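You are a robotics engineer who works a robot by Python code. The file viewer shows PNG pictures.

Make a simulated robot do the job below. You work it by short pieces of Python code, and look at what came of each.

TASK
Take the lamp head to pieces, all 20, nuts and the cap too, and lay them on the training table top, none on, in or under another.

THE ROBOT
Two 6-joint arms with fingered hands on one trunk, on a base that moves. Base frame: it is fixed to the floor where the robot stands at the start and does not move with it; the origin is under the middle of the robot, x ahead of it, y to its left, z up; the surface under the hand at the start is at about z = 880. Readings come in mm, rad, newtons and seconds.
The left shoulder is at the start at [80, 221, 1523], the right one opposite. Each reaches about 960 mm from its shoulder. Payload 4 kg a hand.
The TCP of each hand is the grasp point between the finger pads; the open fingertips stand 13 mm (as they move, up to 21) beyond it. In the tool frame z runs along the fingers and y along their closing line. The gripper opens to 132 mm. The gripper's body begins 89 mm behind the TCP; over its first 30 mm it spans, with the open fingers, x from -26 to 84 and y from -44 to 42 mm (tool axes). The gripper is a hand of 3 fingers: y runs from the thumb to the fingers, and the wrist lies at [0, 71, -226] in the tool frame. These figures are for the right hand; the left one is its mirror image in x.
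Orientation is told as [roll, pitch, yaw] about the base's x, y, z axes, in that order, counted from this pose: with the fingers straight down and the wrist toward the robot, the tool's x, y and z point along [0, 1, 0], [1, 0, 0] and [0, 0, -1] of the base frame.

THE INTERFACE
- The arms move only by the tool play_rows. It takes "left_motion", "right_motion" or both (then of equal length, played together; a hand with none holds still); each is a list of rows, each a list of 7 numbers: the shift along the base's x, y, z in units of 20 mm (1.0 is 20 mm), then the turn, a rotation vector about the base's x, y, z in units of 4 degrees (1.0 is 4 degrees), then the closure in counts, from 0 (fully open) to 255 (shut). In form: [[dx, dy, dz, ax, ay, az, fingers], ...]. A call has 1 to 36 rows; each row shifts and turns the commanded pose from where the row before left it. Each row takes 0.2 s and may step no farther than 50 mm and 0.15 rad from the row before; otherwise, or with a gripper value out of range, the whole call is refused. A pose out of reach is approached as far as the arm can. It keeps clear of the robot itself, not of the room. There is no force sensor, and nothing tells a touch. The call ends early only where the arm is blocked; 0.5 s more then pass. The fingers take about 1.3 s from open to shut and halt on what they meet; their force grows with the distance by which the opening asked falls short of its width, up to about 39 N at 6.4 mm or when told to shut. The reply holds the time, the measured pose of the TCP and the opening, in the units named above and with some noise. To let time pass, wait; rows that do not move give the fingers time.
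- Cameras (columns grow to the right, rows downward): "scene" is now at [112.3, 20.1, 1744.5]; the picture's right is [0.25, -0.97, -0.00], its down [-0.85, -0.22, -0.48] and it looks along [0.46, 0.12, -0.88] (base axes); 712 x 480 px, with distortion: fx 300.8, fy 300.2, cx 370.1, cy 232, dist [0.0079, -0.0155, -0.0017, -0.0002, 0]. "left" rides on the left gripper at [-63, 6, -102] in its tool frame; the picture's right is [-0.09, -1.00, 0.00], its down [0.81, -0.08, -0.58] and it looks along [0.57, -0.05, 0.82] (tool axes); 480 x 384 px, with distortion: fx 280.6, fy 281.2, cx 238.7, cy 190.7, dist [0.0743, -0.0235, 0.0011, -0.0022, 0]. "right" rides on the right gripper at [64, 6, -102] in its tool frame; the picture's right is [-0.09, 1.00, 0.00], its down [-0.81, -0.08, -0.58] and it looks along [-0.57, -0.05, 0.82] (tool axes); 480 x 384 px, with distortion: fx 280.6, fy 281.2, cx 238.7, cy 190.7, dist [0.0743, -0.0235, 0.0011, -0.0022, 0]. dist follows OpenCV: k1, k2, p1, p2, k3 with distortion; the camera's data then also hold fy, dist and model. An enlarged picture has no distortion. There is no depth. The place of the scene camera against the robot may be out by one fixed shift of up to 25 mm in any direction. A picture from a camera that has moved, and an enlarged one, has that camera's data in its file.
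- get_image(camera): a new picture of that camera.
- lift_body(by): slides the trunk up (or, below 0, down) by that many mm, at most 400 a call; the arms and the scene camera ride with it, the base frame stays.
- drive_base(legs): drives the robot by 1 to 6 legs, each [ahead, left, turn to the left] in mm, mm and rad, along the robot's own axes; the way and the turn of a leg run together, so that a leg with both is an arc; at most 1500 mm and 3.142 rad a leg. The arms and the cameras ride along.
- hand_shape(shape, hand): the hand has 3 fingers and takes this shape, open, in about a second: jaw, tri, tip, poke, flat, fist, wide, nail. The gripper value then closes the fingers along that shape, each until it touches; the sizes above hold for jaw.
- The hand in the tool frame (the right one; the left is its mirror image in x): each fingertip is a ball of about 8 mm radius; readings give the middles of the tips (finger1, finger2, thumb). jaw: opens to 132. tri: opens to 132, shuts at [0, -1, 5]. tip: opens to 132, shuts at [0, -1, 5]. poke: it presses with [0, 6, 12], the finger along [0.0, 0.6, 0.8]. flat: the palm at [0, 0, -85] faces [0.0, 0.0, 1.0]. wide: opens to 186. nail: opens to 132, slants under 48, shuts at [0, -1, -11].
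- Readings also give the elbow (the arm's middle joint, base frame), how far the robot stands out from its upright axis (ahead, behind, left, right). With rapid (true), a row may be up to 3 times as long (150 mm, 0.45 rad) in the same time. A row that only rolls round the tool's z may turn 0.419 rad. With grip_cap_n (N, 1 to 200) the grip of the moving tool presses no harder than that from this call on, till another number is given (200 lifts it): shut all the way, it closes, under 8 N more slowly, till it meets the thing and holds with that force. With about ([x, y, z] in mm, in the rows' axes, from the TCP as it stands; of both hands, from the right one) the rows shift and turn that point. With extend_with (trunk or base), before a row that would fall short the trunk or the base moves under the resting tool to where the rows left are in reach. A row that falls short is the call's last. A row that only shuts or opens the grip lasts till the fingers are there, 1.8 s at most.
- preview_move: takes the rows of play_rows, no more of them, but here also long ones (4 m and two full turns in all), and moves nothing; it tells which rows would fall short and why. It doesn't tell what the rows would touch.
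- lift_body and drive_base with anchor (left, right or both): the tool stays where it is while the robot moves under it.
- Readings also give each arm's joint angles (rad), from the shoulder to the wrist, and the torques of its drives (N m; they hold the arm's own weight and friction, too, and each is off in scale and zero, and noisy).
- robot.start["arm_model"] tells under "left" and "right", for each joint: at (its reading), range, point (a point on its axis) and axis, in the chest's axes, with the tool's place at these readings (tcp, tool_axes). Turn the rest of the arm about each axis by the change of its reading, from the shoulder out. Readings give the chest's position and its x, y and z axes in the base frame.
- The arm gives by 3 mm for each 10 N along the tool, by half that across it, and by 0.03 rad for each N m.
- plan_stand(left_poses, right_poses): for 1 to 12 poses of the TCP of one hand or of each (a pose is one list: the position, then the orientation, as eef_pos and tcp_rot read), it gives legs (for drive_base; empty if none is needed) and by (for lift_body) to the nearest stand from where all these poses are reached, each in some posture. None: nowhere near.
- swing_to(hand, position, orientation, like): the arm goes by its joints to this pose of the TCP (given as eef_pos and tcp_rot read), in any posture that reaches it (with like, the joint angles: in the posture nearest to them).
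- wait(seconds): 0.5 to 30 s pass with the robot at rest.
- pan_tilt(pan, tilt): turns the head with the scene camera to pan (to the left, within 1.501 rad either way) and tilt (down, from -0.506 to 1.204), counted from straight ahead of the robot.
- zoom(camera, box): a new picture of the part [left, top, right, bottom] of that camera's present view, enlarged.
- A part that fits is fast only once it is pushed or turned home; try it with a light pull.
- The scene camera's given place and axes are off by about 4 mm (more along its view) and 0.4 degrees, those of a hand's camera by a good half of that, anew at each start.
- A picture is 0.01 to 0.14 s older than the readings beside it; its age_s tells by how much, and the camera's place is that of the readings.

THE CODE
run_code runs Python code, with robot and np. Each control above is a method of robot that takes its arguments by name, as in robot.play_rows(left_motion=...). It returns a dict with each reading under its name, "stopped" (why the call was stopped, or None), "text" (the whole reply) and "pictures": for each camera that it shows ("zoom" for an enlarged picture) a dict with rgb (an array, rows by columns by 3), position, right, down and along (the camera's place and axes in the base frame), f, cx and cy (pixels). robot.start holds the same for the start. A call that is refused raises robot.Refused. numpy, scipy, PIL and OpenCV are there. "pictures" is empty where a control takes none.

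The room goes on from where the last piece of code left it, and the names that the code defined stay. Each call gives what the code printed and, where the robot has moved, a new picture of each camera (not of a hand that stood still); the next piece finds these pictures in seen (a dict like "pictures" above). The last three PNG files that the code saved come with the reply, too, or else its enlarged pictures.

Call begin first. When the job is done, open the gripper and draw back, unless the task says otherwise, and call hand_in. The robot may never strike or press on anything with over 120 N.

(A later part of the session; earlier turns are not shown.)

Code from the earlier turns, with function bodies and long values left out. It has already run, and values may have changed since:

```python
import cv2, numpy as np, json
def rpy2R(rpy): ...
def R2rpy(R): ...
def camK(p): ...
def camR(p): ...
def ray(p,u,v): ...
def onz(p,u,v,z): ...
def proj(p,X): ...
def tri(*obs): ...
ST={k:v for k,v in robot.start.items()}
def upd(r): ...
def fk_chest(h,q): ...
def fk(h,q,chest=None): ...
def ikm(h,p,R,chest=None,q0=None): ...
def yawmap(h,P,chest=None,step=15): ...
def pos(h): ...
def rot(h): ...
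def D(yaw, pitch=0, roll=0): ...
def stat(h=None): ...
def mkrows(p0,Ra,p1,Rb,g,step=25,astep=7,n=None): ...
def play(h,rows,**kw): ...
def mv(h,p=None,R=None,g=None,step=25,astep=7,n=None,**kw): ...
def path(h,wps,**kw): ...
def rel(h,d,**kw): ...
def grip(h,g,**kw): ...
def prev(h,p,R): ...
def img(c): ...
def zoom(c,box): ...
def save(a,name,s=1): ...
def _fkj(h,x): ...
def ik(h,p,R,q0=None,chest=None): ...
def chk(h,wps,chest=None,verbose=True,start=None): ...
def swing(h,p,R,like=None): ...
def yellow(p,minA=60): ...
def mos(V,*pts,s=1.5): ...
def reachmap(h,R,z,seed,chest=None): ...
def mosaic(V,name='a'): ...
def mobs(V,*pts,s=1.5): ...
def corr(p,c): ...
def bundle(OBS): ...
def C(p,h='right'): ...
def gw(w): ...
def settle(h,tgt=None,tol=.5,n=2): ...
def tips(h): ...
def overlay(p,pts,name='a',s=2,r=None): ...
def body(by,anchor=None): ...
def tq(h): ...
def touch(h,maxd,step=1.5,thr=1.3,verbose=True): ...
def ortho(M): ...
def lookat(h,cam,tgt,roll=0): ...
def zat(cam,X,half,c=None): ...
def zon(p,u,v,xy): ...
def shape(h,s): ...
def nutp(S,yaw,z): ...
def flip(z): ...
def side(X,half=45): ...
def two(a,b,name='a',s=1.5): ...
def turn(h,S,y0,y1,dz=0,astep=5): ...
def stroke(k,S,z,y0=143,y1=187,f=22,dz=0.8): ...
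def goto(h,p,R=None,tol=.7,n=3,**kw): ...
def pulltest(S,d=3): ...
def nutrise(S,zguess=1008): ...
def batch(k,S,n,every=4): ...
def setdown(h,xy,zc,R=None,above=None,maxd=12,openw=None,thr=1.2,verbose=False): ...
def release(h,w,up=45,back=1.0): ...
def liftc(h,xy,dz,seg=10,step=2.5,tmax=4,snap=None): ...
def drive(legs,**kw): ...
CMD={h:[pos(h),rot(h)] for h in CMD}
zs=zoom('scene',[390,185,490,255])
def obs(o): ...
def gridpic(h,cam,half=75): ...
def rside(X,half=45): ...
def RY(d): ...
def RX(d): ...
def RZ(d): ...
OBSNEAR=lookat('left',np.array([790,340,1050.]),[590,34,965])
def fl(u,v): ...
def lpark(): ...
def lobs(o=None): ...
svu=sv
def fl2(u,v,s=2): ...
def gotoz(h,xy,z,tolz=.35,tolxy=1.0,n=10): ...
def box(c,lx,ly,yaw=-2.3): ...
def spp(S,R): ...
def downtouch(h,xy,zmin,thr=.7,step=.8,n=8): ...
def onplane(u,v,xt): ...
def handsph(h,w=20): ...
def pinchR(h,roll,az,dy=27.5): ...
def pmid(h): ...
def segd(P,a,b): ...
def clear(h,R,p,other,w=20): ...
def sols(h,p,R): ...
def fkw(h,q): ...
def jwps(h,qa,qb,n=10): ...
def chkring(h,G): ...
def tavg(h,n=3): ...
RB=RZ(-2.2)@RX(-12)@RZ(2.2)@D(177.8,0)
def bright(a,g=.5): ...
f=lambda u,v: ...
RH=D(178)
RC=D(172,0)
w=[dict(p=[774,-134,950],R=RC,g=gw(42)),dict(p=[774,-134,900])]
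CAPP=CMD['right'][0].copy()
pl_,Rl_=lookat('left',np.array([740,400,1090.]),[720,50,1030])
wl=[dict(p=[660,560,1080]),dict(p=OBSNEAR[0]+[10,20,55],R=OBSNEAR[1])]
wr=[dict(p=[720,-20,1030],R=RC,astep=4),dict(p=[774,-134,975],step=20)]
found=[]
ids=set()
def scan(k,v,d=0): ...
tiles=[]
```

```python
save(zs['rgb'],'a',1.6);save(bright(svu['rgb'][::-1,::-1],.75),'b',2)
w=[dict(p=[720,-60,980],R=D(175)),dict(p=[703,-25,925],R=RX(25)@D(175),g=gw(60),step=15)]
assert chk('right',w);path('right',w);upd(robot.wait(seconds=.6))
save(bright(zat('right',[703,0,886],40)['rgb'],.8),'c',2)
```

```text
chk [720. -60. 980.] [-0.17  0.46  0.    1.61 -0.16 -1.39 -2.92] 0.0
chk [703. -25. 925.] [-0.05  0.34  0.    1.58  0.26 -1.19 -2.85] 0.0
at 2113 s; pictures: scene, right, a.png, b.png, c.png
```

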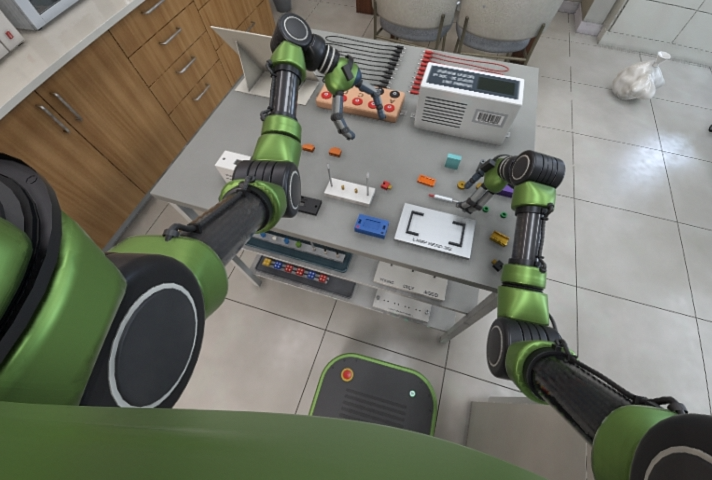

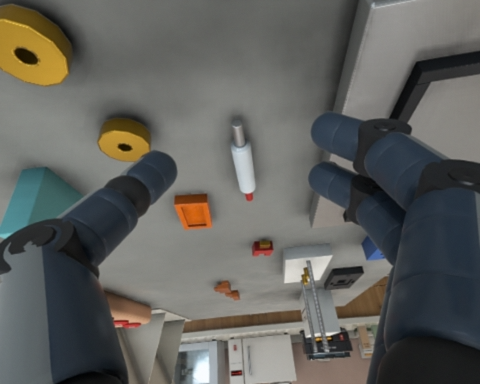

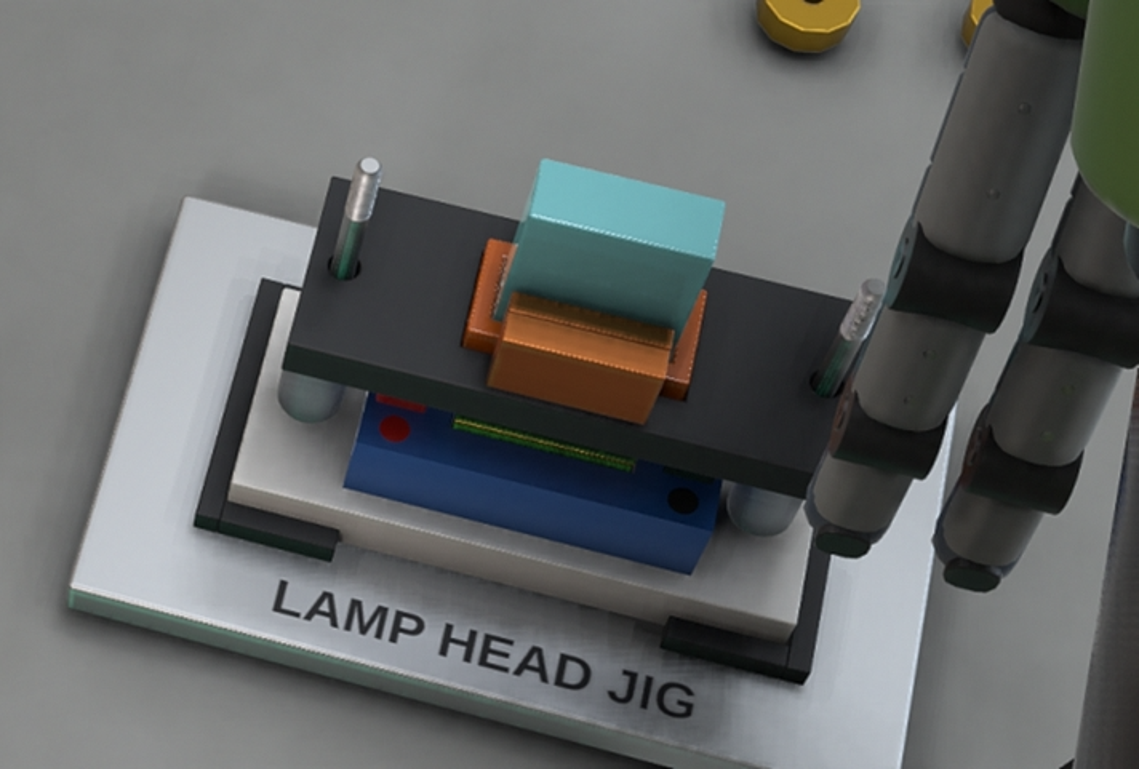

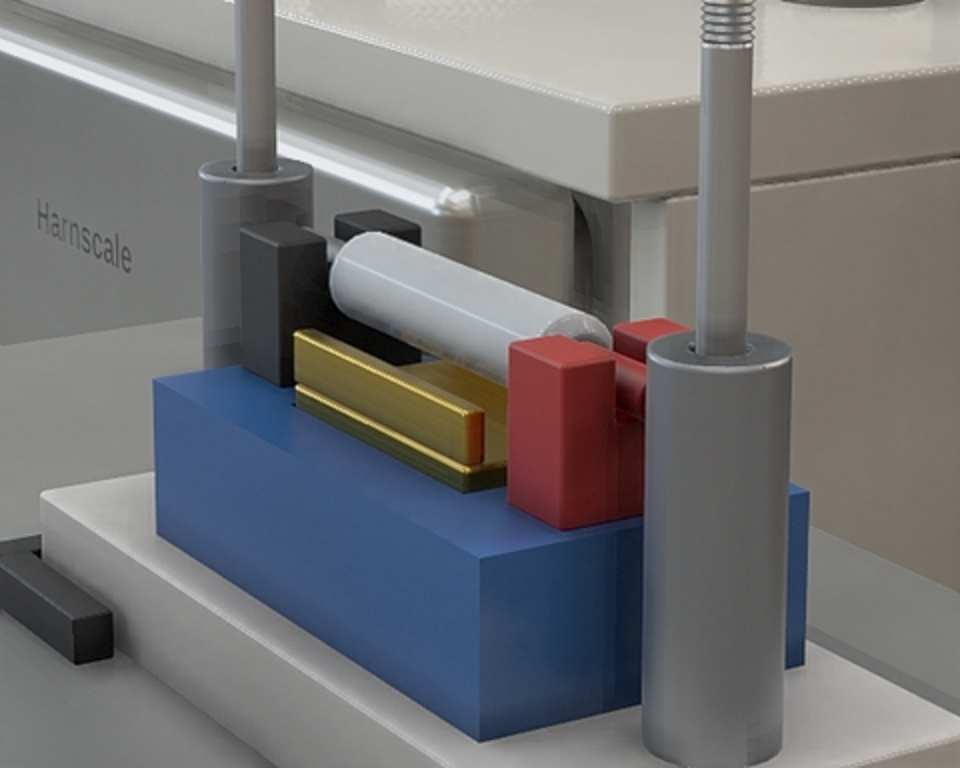

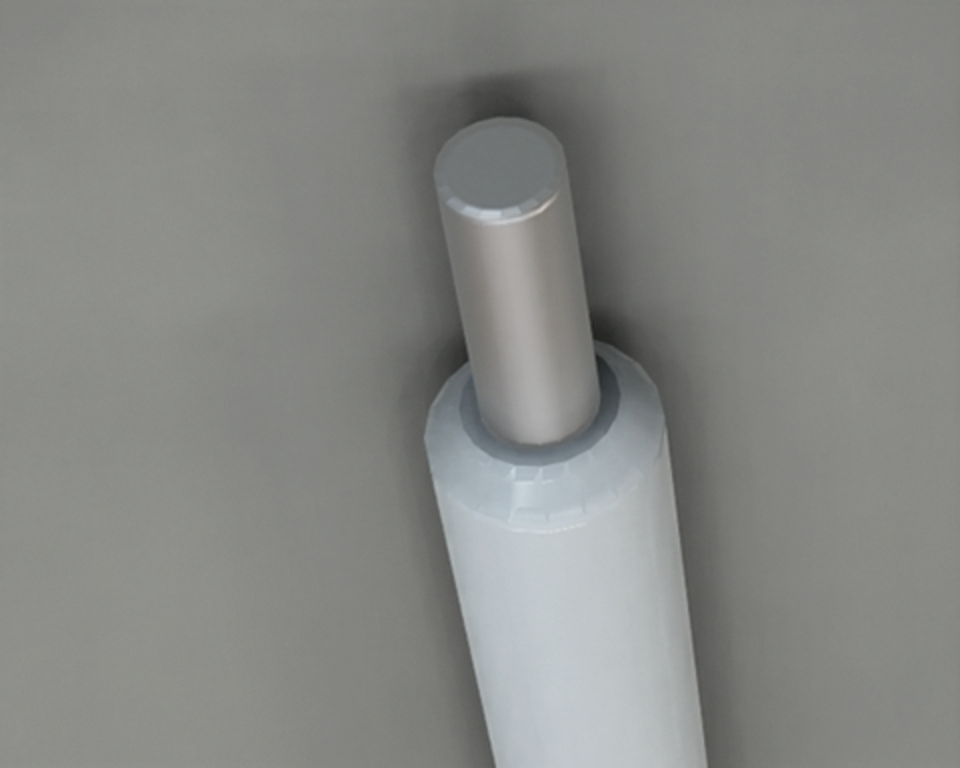

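```python
w=[dict(p=[725,40,950],R=RX(25)@D(175),g=gw(60),step=15),dict(p=[752,75,925],R=RX(20)@D(178),step=10)]
assert chk('right',w);path('right',w);upd(robot.wait(seconds=.6))
save(zat('right',[755,85,885],55)['rgb'],'a',2)
w=[dict(p=[745,85,960],step=10),dict(p=[735,100,945],R=RX(-12)@D(150),step=10)]
assert chk('right',w);path('right',w);upd(robot.wait(seconds=.6))
save(zat('right',[755,85,885],55)['rgb'],'b',2)
save(side([755,85,885],28)['rgb'],'c',2)
```

```text
chk [725.  40. 950.] [-0.17  0.43  0.    1.51  0.17 -1.19 -2.73] 0.0
chk [752.  75. 925.] [-0.25  0.52  0.    1.3   0.08 -1.07 -2.74] 0.0
chk [745.  85. 960.] [-0.27  0.53  0.    1.4   0.07 -1.17 -2.71] 0.0
chk [735. 100. 945.] [-0.54  0.74  0.    0.99 -0.77 -1.45 -2.16] 0.0
at 2120 s; pictures: scene, right, a.png, b.png, c.png
```

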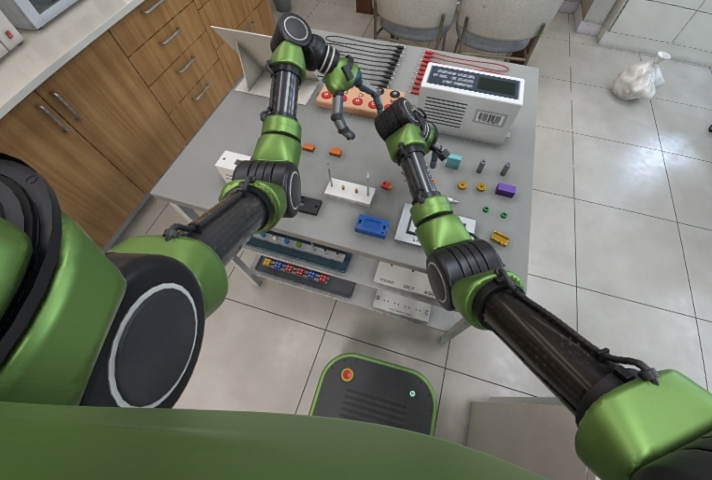

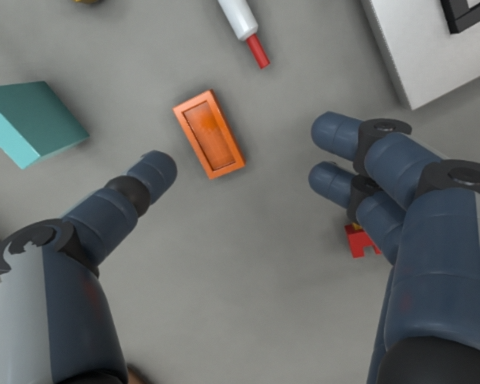

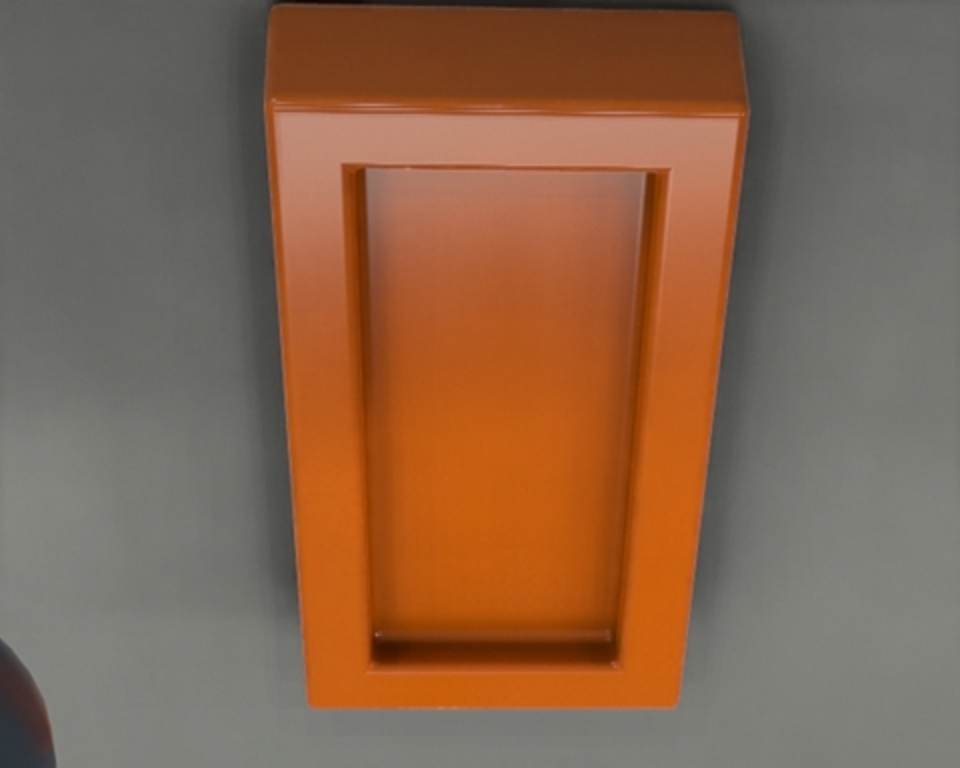

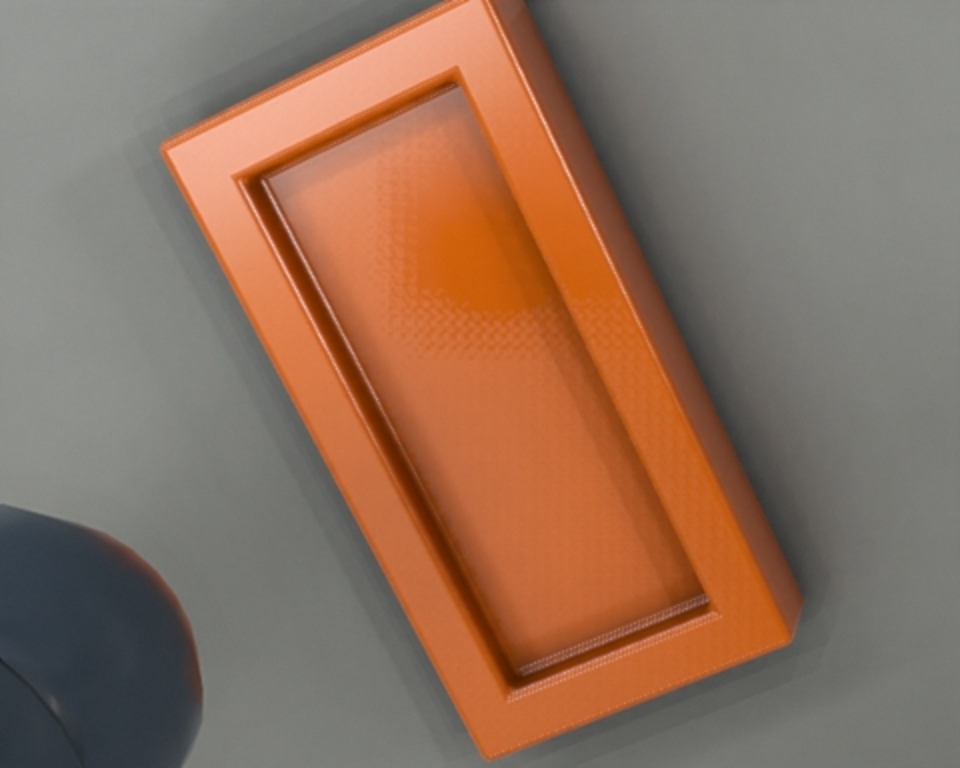

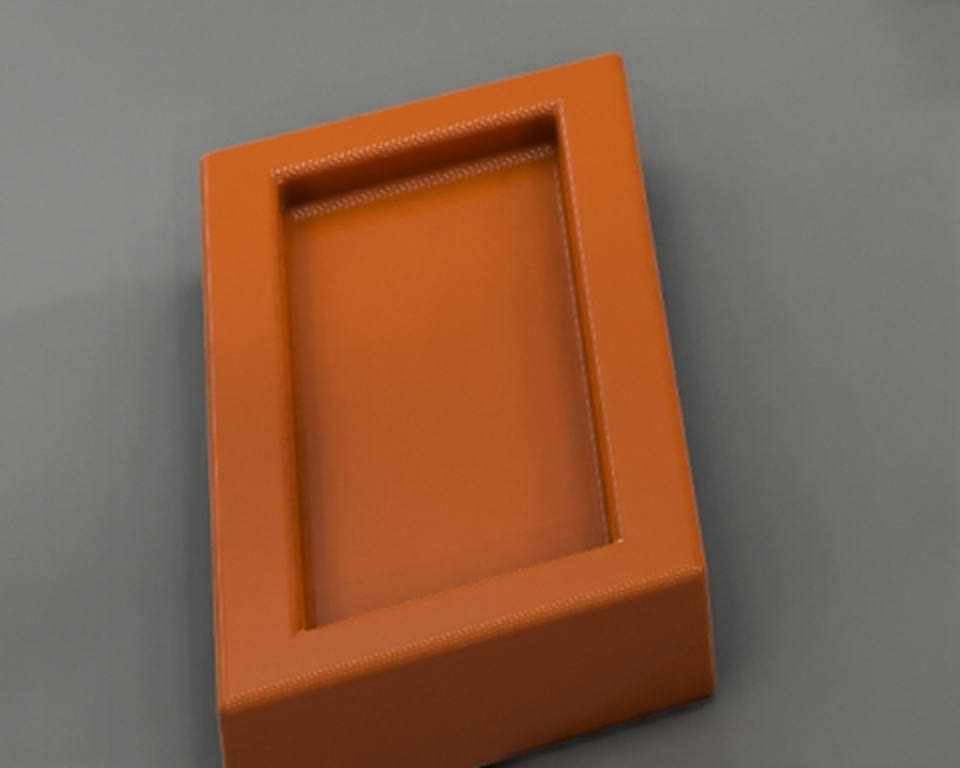

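```python
w=[dict(p=[735,60,1040],R=D(160),step=20),dict(p=[600,-300,1100],R=D(135))]
assert chk('right',w);path('right',w)
w=[dict(p=[700,450,1100]),dict(p=[560,760,1130],R=D(185))]
assert chk('left',w);path('left',w);upd(robot.wait(seconds=.6))
save(zoom('scene',[140,100,380,262])['rgb'],'a',2);save(zoom('scene',[330,130,570,292])['rgb'],'b',2);save(zoom('scene',[180,220,560,476])['rgb'],'c',2)
```

```text
chk [ 735.   60. 1040.] [-0.4   0.66  0.    1.45 -0.45 -1.56 -2.52] 0.0
chk [ 600. -300. 1100.] [ 0.26  0.44  0.    2.07 -0.34 -1.87 -2.83] 0.0
chk [ 700.  450. 1100.] [ 0.5   0.95  0.    0.9   1.06 -1.9   2.6 ] 0.0
chk [ 560.  760. 1130.] [ 0.92  0.79  0.    1.51  0.5  -1.76  2.55] 0.0
at 2132 s; pictures: scene, right, left, a.png, b.png, c.png
```

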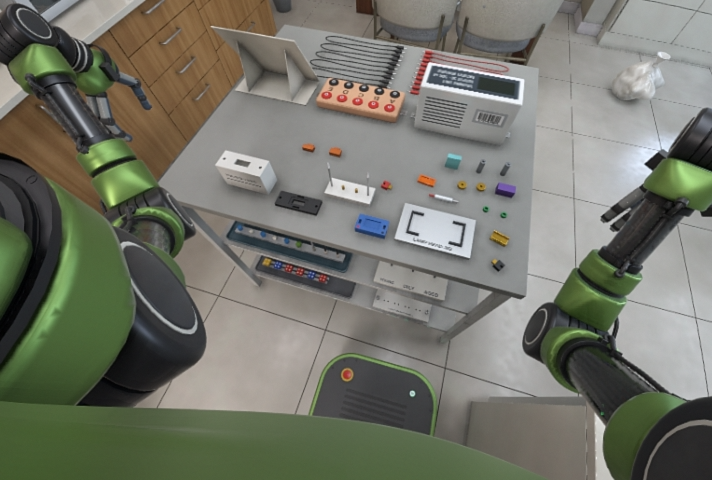

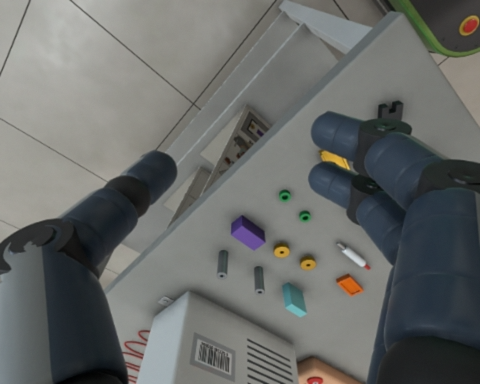

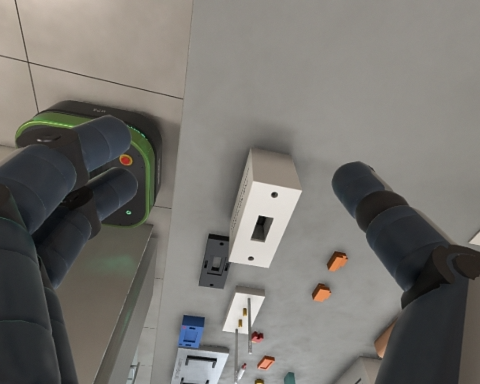

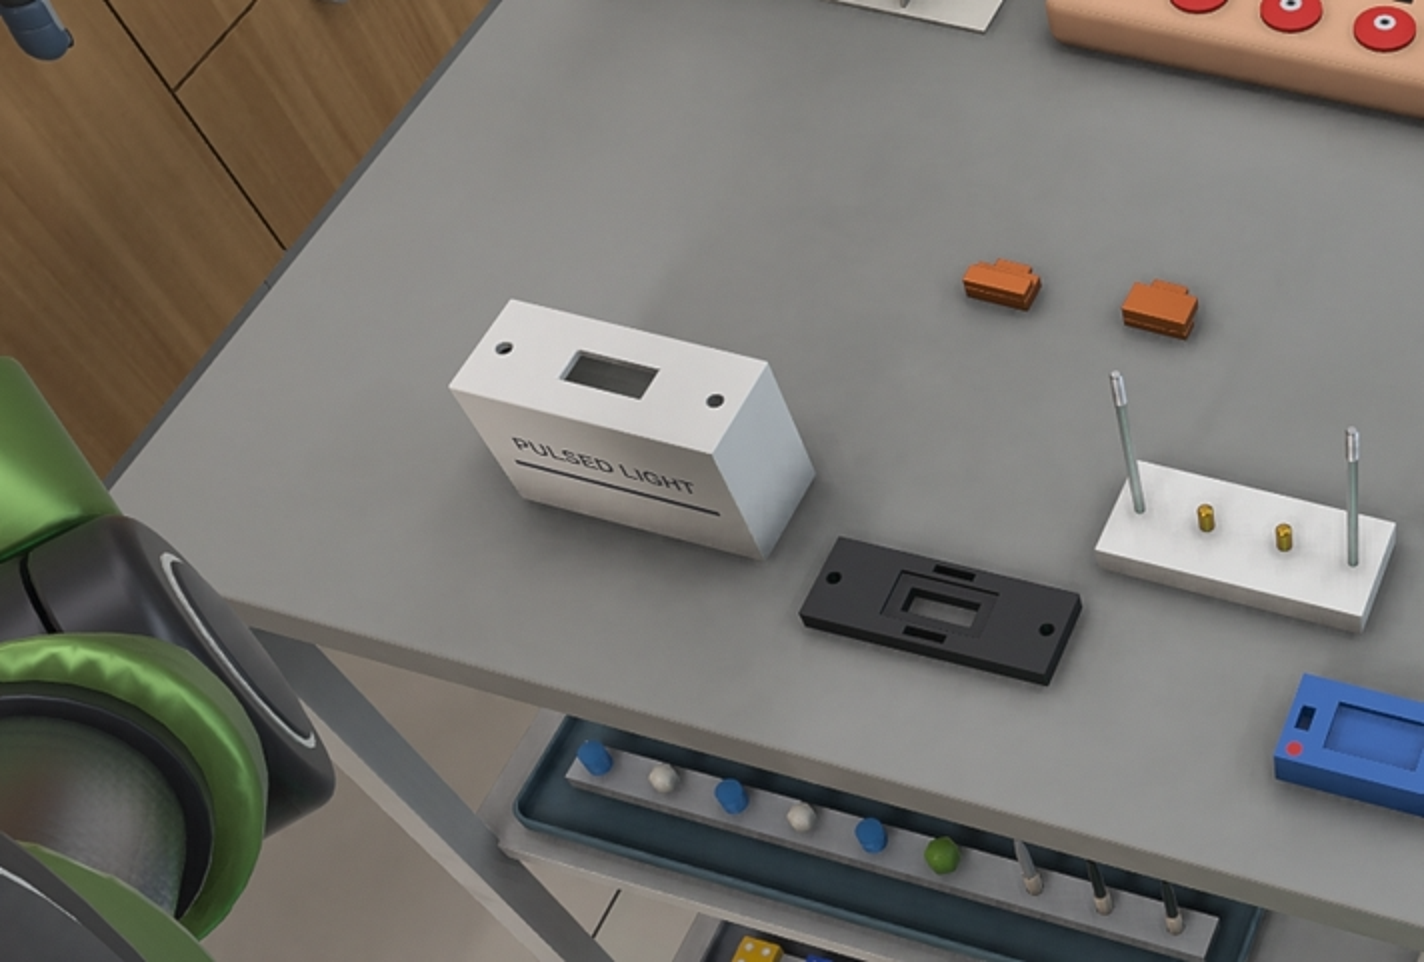

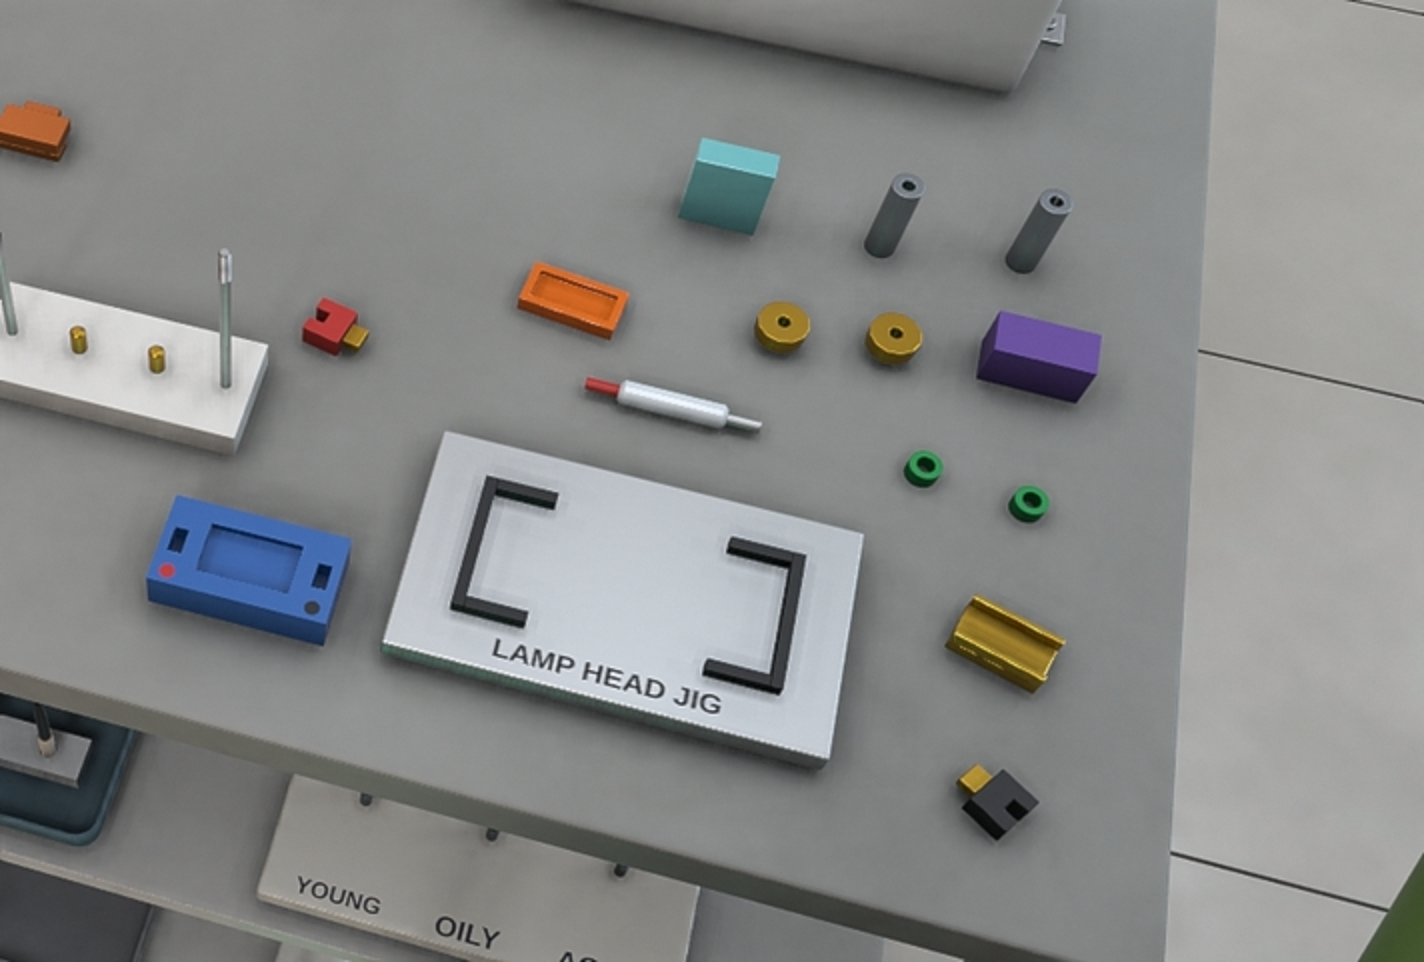

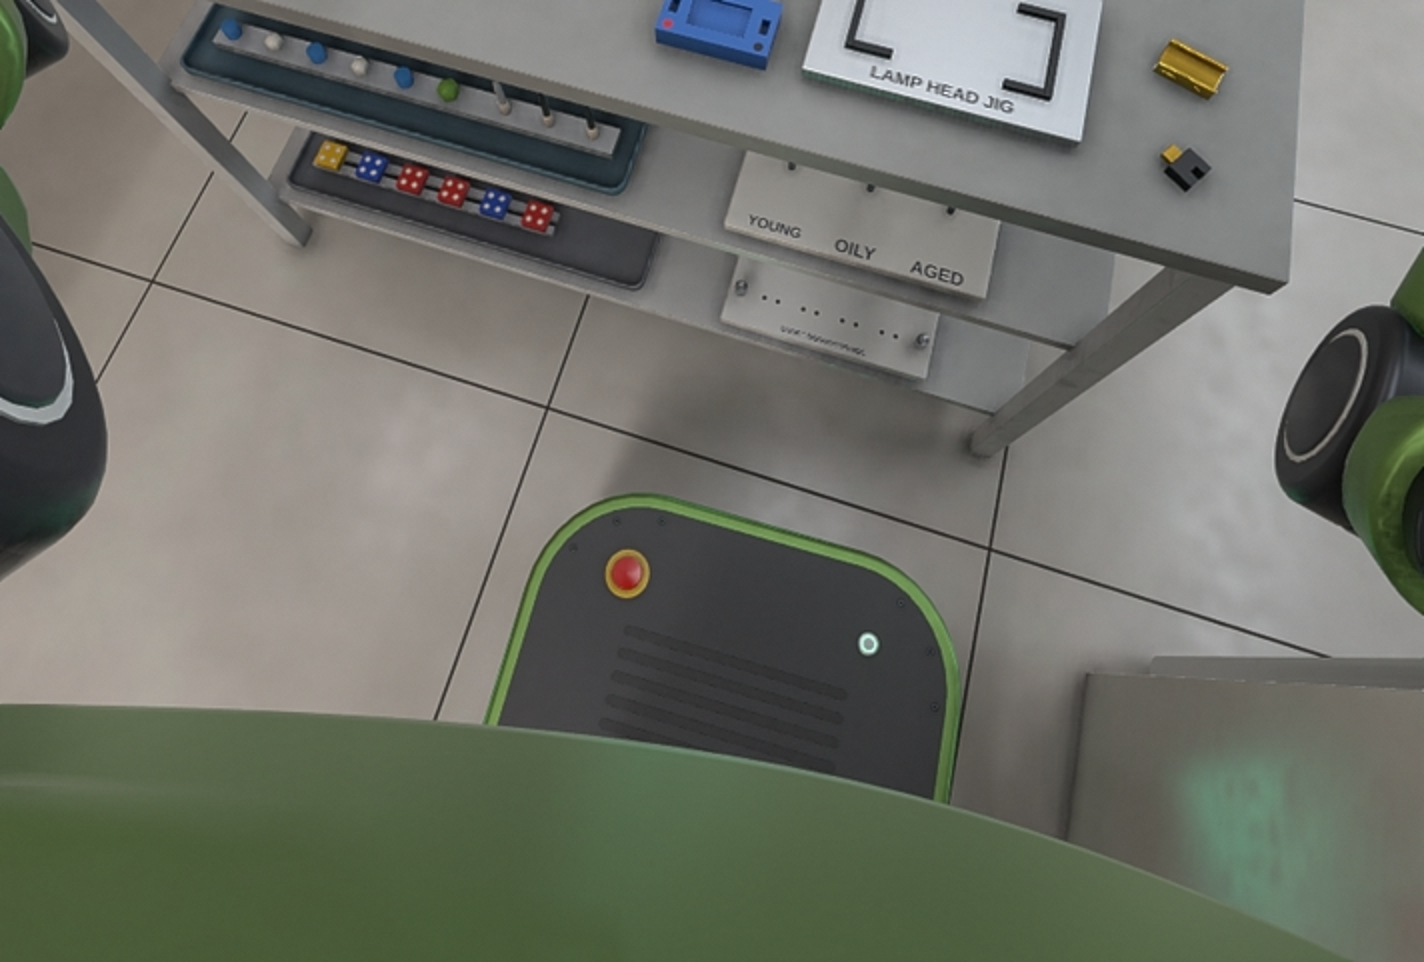

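```python
w=[dict(p=[570,600,1080],R=RH),dict(p=[580,440,1040],g=gw(70)),dict(p=[580,428,950],step=12)]
assert chk('left',w);path('left',w);upd(robot.wait(seconds=.6));stat('left')
pl=img('left');PL3=C(pl,'left')
save(overlay(PL3,box([582,428,892],49,130,-1.5),None,2),'a')
```

```text
chk [ 570.  600. 1080.] [ 0.7   0.48  0.    1.91  0.45 -1.81  2.66] 0.0
chk [ 580.  440. 1040.] [ 0.36  0.26  0.    2.13  0.25 -1.73  2.87] 0.0
chk [580. 428. 950.] [ 0.33  0.12  0.    2.01  0.23 -1.47  2.83] 0.0
left [580.5 429.5 948.8] [ -0.1  -0.1 178. ] w 69.3 q [ 0.34  0.11  0.    2.02  0.24 -1.47  2.83] cmd-err [ 0.5  1.5 -1.2] t 2138.2
at 2138 s; pictures: scene, left, a.png
```

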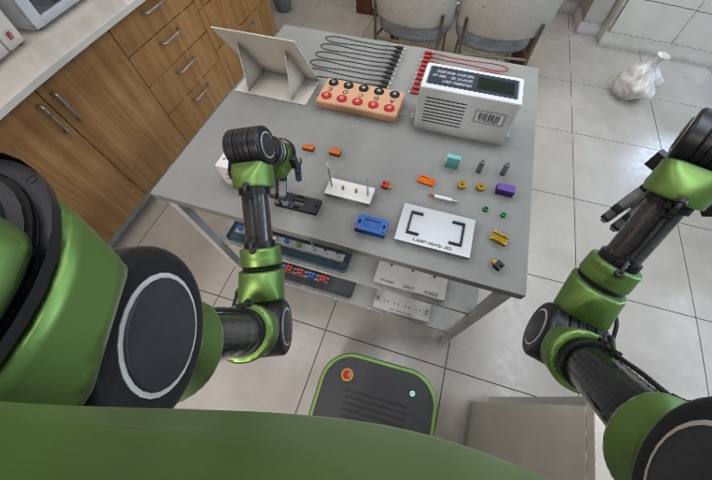

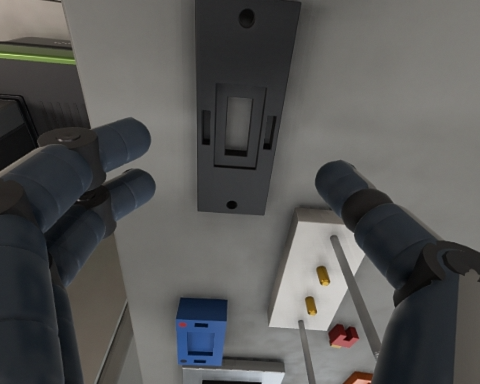

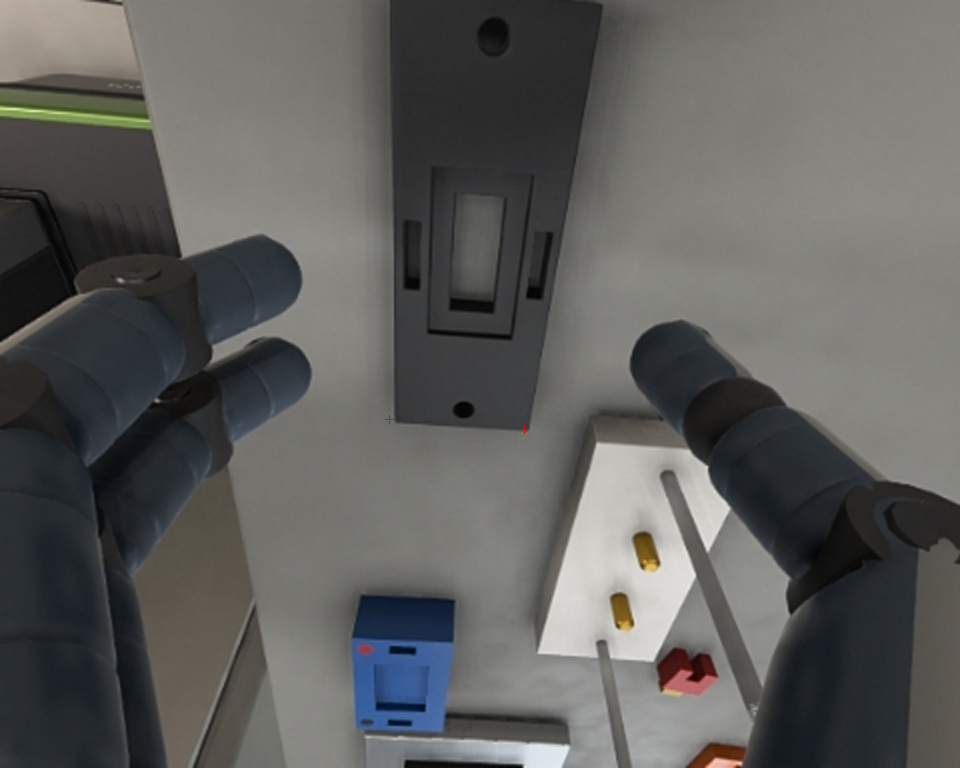

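```python
h1=onz(PL3,*f(493,36),892);h2=onz(PL3,*f(463,409),892);cC=(h1+h2)/2;print(h1,h2,cC)
goto('left',[*cC[:2],910],step=8);gotoz('left',cC[:2],898,tolz=.8,tolxy=1.2,n=10)
downtouch('left',cC[:2],892,thr=1.4,step=1,n=7)
rel('left',[0,0,.8]);grip('left',255,grip_cap_n=10);upd(robot.wait(seconds=1));stat('left');print(tips('left'));CARP=CMD['left'][0].copy()
assert 42<ST['left_width']<52
rel('left',[0,0,12],step=3);upd(robot.wait(seconds=.8));stat('left')
```

```text
[584.25 481.98 892.  ] [582.19 370.01 892.  ] [583.22 425.99 892.  ]
897.3 [584.1 426.7 896.1] 10.98 10.98
896.3 [582.7 426.2 894.7] 11.31 10.98
895.3 [582.8 426.2 894.7] 9.97 10.98
894.3 [583.1 426.1 894.5] 9.85 10.98
893.3 [583.2 426.1 894.5] 9.21 10.98
left [583.2 426.5 893.8] [ -0.1  -0.1 178. ] w 44.7 q [ 0.33  0.06  0.    1.91  0.24 -1.32  2.8 ] cmd-err [ 0.5  3.  -0.3] t 2161.5
[[553.64 440.04 889.17]
 [552.69 415.55 889.05]
 [614.69 425.82 889.34]]
left [583.9 425.5 904.8] [ -0.1  -0.1 178. ] w 44.9 q [ 0.33  0.07  0.    1.94  0.24 -1.34  2.81] cmd-err [ 1.2  2.  -1.3] t 2163.5
at 2164 s; pictures: scene, left
```

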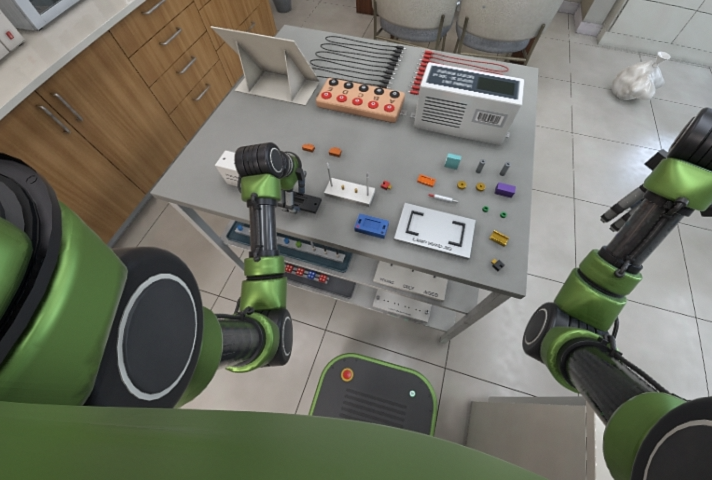

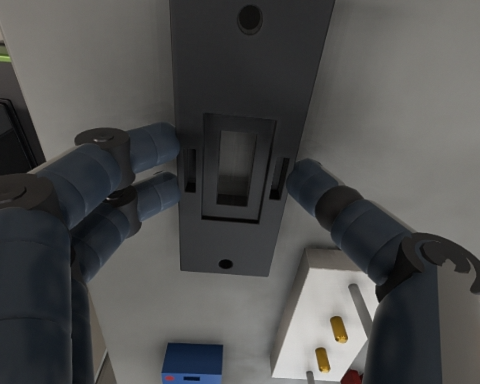

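```python
pr,Rr=lookat('right',np.array([660,90,1070.]),[595,440,1050])
wr=[dict(p=[640,-50,1100],R=D(170)),dict(p=pr,R=Rr)]
wl=[dict(p=[590,430,1030],step=12),dict(p=[595,470,1045],R=RX(-45)@D(170),astep=3)]
assert chk('right',wr) and chk('left',wl)
path('right',wr);path('left',wl);upd(robot.wait(seconds=.6));stat('left')
save(bright(rside(pos('left')-[0,5,5],60)['rgb'],.55),'a',2)
```

```text
chk [ 640.  -50. 1100.] [-0.23  0.47  0.    2.01 -0.26 -1.82 -2.89] 0.0
chk [ 638.45  207.91 1057.01] [-0.33  0.37  0.    1.71  0.64 -1.13 -2.71] 0.0
chk [ 590.  430. 1030.] [ 0.33  0.25  0.    2.1   0.23 -1.68  2.88] 0.0
chk [ 595.  470. 1045.] [ 0.72  0.43  0.    1.63  1.11 -1.73  2.94] 0.0
left [ 596.6  471.7 1042.3] [ 44.2   6.9 172.7] w 43.2 q [ 0.72  0.43  0.    1.64  1.11 -1.73  2.94] cmd-err [ 1.6  1.7 -2.7] t 2176.6
at 2177 s; pictures: scene, right, left, a.png
```

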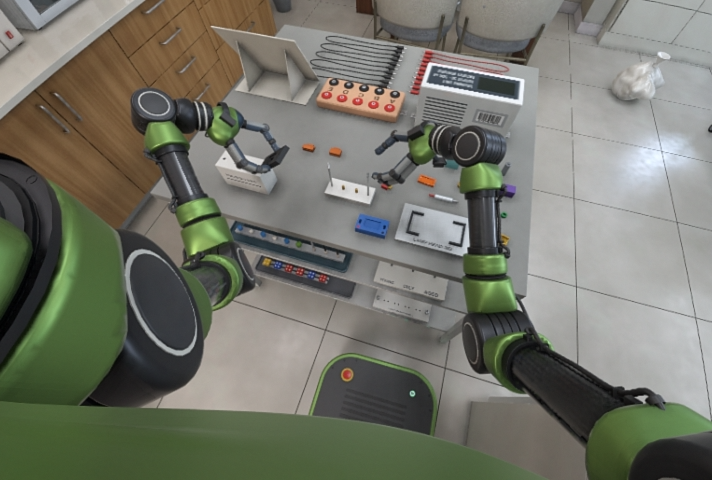

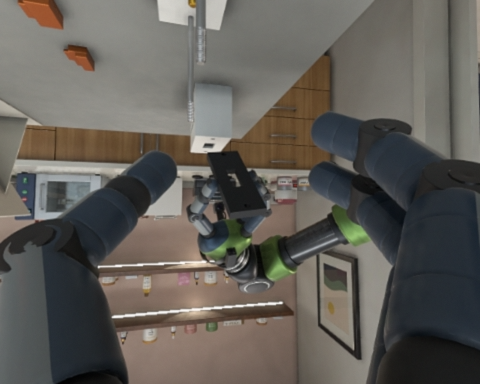

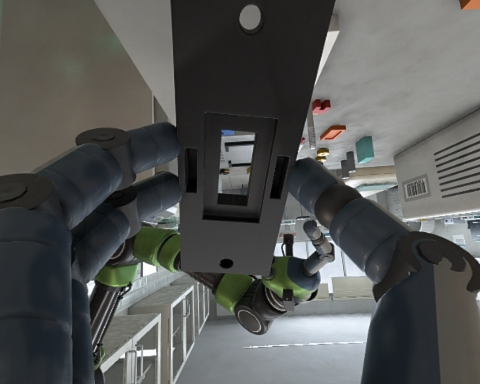

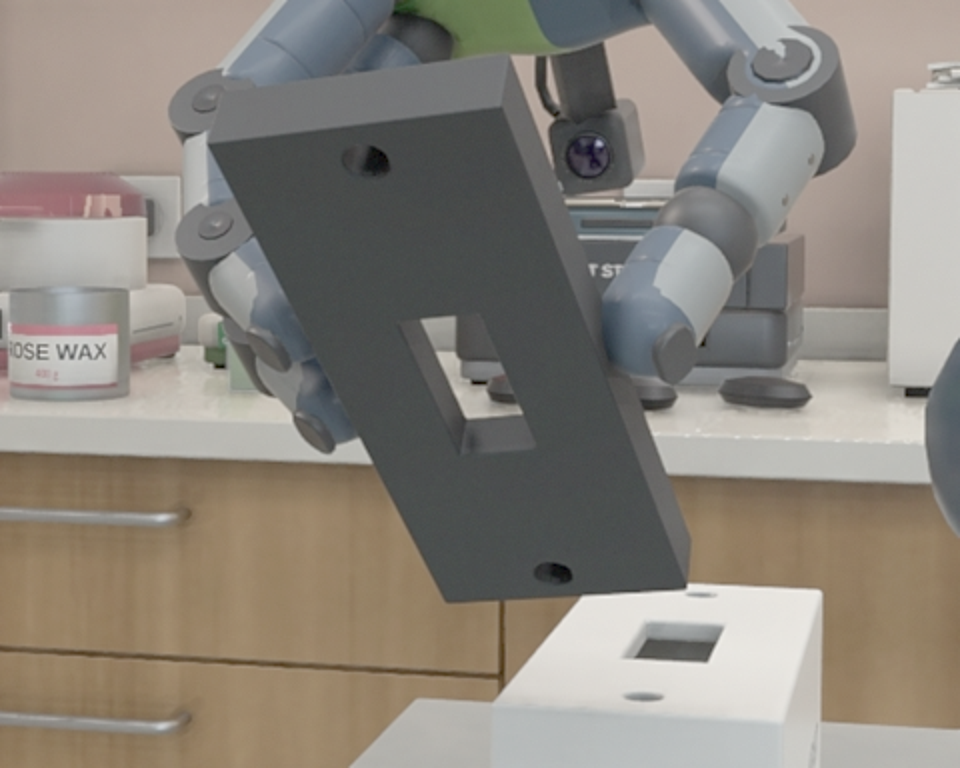

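```python
wl=[dict(p=[575,430,1030],R=RH,astep=3),dict(p=[562,402,1000],step=15)]
assert chk('left',wl);path('left',wl)
setdown('left',[562,400],894.5,thr=1.3);stat('left')
release('left',66,up=60,back=.5)
pl_,Rl_=lookat('left',np.array([760,690,1110.]),[650,300,1020])
wl=[dict(p=[570,430,1080]),dict(p=pl_,R=Rl_,g=0)]
print(pl_);assert chk('left',wl);path('left',wl)
wr=[dict(p=[655,230,1060],R=RB,g=gw(74)),dict(p=[657,286,1030],step=15)]
assert chk('right',wr);path('right',wr);goto('right',[654,282.5,935],step=12);stat('right')
save(side([654,294,950],90)['rgb'],'a',2)
```

```text
chk [ 575.  430. 1030.] [ 0.34  0.23  0.    2.14  0.24 -1.7   2.88] 0.0
chk [ 562.  402. 1000.] [ 0.28  0.13  0.    2.17  0.2  -1.62  2.91] 0.0
setdown True 9.37 [(898.0, 896.9, 9.84), (896.5, 895.6, 9.69), (895.0, 894.2, 9.7), (893.5, 894.2, 8.5), (892.0, 894.1, 7.49)]
left [563.7 401.8 894.1] [ -0.1   0.  178. ] w 43.8 q [ 0.29 -0.01  0.    1.99  0.21 -1.31  2.84] cmd-err [1.7 1.8 2.1] t 2190.0
[ 729.07  578.77 1077.12]
chk [ 570.  430. 1080.] [ 0.35  0.32  0.    2.2   0.25 -1.85  2.91] 0.0
chk [ 729.07  578.77 1077.12] [ 0.67  1.3   0.    0.12  1.   -1.57  2.31] 0.123
Traceback (most recent call last):
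  File "code172", line 7, in <module>
    print(pl_);assert chk('left',wl);path('left',wl)
                      ~~~^^^^^^^^^^^
AssertionError
at 2194 s; pictures: scene, left
```

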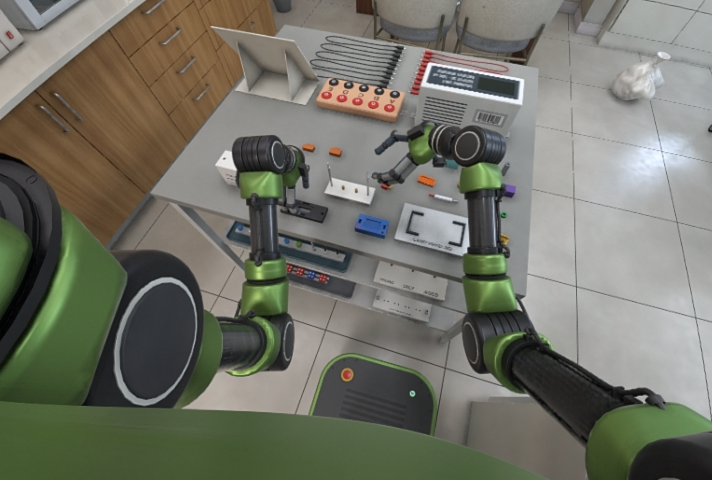

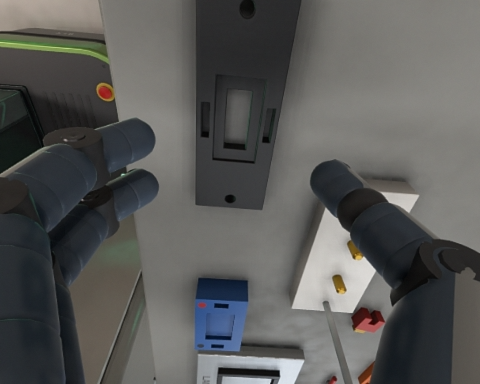

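```python
pl_,Rl_=lookat('left',np.array([715,650,1085.]),[650,300,1010])
wl=[dict(p=[570,430,1080]),dict(p=pl_,R=Rl_,g=0)]
print(pl_);assert chk('left',wl);path('left',wl)
wr=[dict(p=[655,230,1060],R=RB,g=gw(74)),dict(p=[657,286,1030],step=15)]
assert chk('right',wr);path('right',wr);goto('right',[654,282.5,935],step=12);stat('right')
save(side([654,294,950],90)['rgb'],'a',2)
```

```text
[ 694.28  536.07 1053.39]
chk [ 570.  430. 1080.] [ 0.35  0.32  0.    2.2   0.25 -1.85  2.91] 0.0
chk [ 694.28  536.07 1053.39] [ 0.67  0.87  0.    0.9   1.03 -1.68  2.66] 0.0
chk [ 655.  230. 1060.] [-0.76  0.79  0.    1.27 -0.6  -1.62 -2.59] 0.0
chk [ 657.  286. 1030.] [-0.82  0.89  0.    0.98 -0.63 -1.5  -2.44] 0.0
right [654.1 282.7 935.2] [ 11.8  -0.1 177.8] w 72.7 q [-0.82  0.82  0.    0.84 -0.65 -1.33 -2.31] cmd-err [-2.5 -2.5 -1.8] t 2206.5
at 2207 s; pictures: scene, right, left, a.png
```

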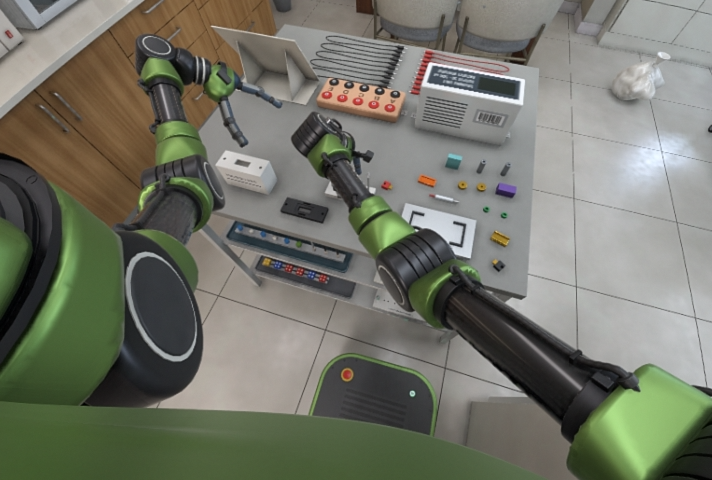

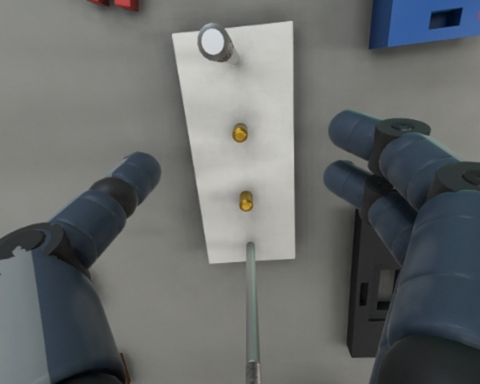

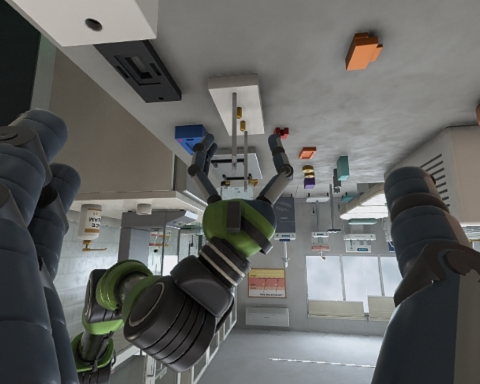

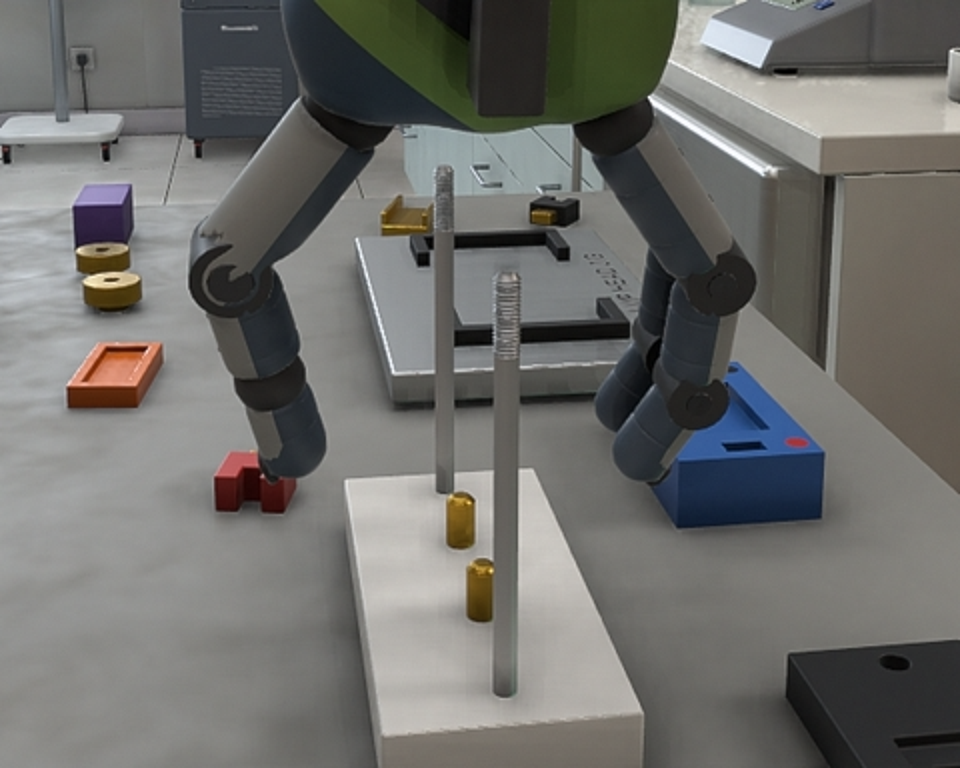

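```python
goto('right',[654,283,908],step=5)
V=[zat('right',[654,274,900],30),zat('right',[656,349,900],30)]
gotoz('right',[654,283],898.3,tolz=.8,tolxy=1.3,n=10);print(pos('right'),tq('right'))
grip('right',255,grip_cap_n=18);upd(robot.wait(seconds=1));stat('right');BASEP=CMD['right'][0].copy()
assert 50<ST['right_width']<57
rel('right',[0,0,12],step=3);upd(robot.wait(seconds=.6))
wr=[dict(p=[657,286,1000],step=10),dict(p=[660,290,1020],R=RX(48)@RB,astep=3)]
assert chk('right',wr);path('right',wr);upd(robot.wait(seconds=.6));stat('right')
V+=[dict(rgb=bright(side(pos('right')+[0,15,-5],70)['rgb'],.6)),img('right')];mosaic(V)
```

```text
[654.3 282.9 897.6] [ 0.03 27.08 -2.47  6.51 -0.3   0.33 -0.07]
right [654.3 282.8 897.1] [ 11.8  -0.2 177.8] w 52.4 q [-0.82  0.84  0.    0.7  -0.67 -1.23 -2.23] cmd-err [-2.4 -3.7 -2.1] t 2221.4
chk [ 657.  286. 1000.] [-0.81  0.86  0.    0.94 -0.63 -1.45 -2.4 ] 0.0
chk [ 660.  290. 1020.] [-0.58  0.51  0.    1.52  0.02 -1.15 -2.29] 0.0
right [ 656.5  283.6 1018.3] [-36.   -1.7 178.6] w 52.4 q [-0.58  0.49  0.    1.56  0.02 -1.16 -2.29] cmd-err [-3.5 -6.4 -1.7] t 2229.4
at 2229 s; pictures: scene, right, a.png
```

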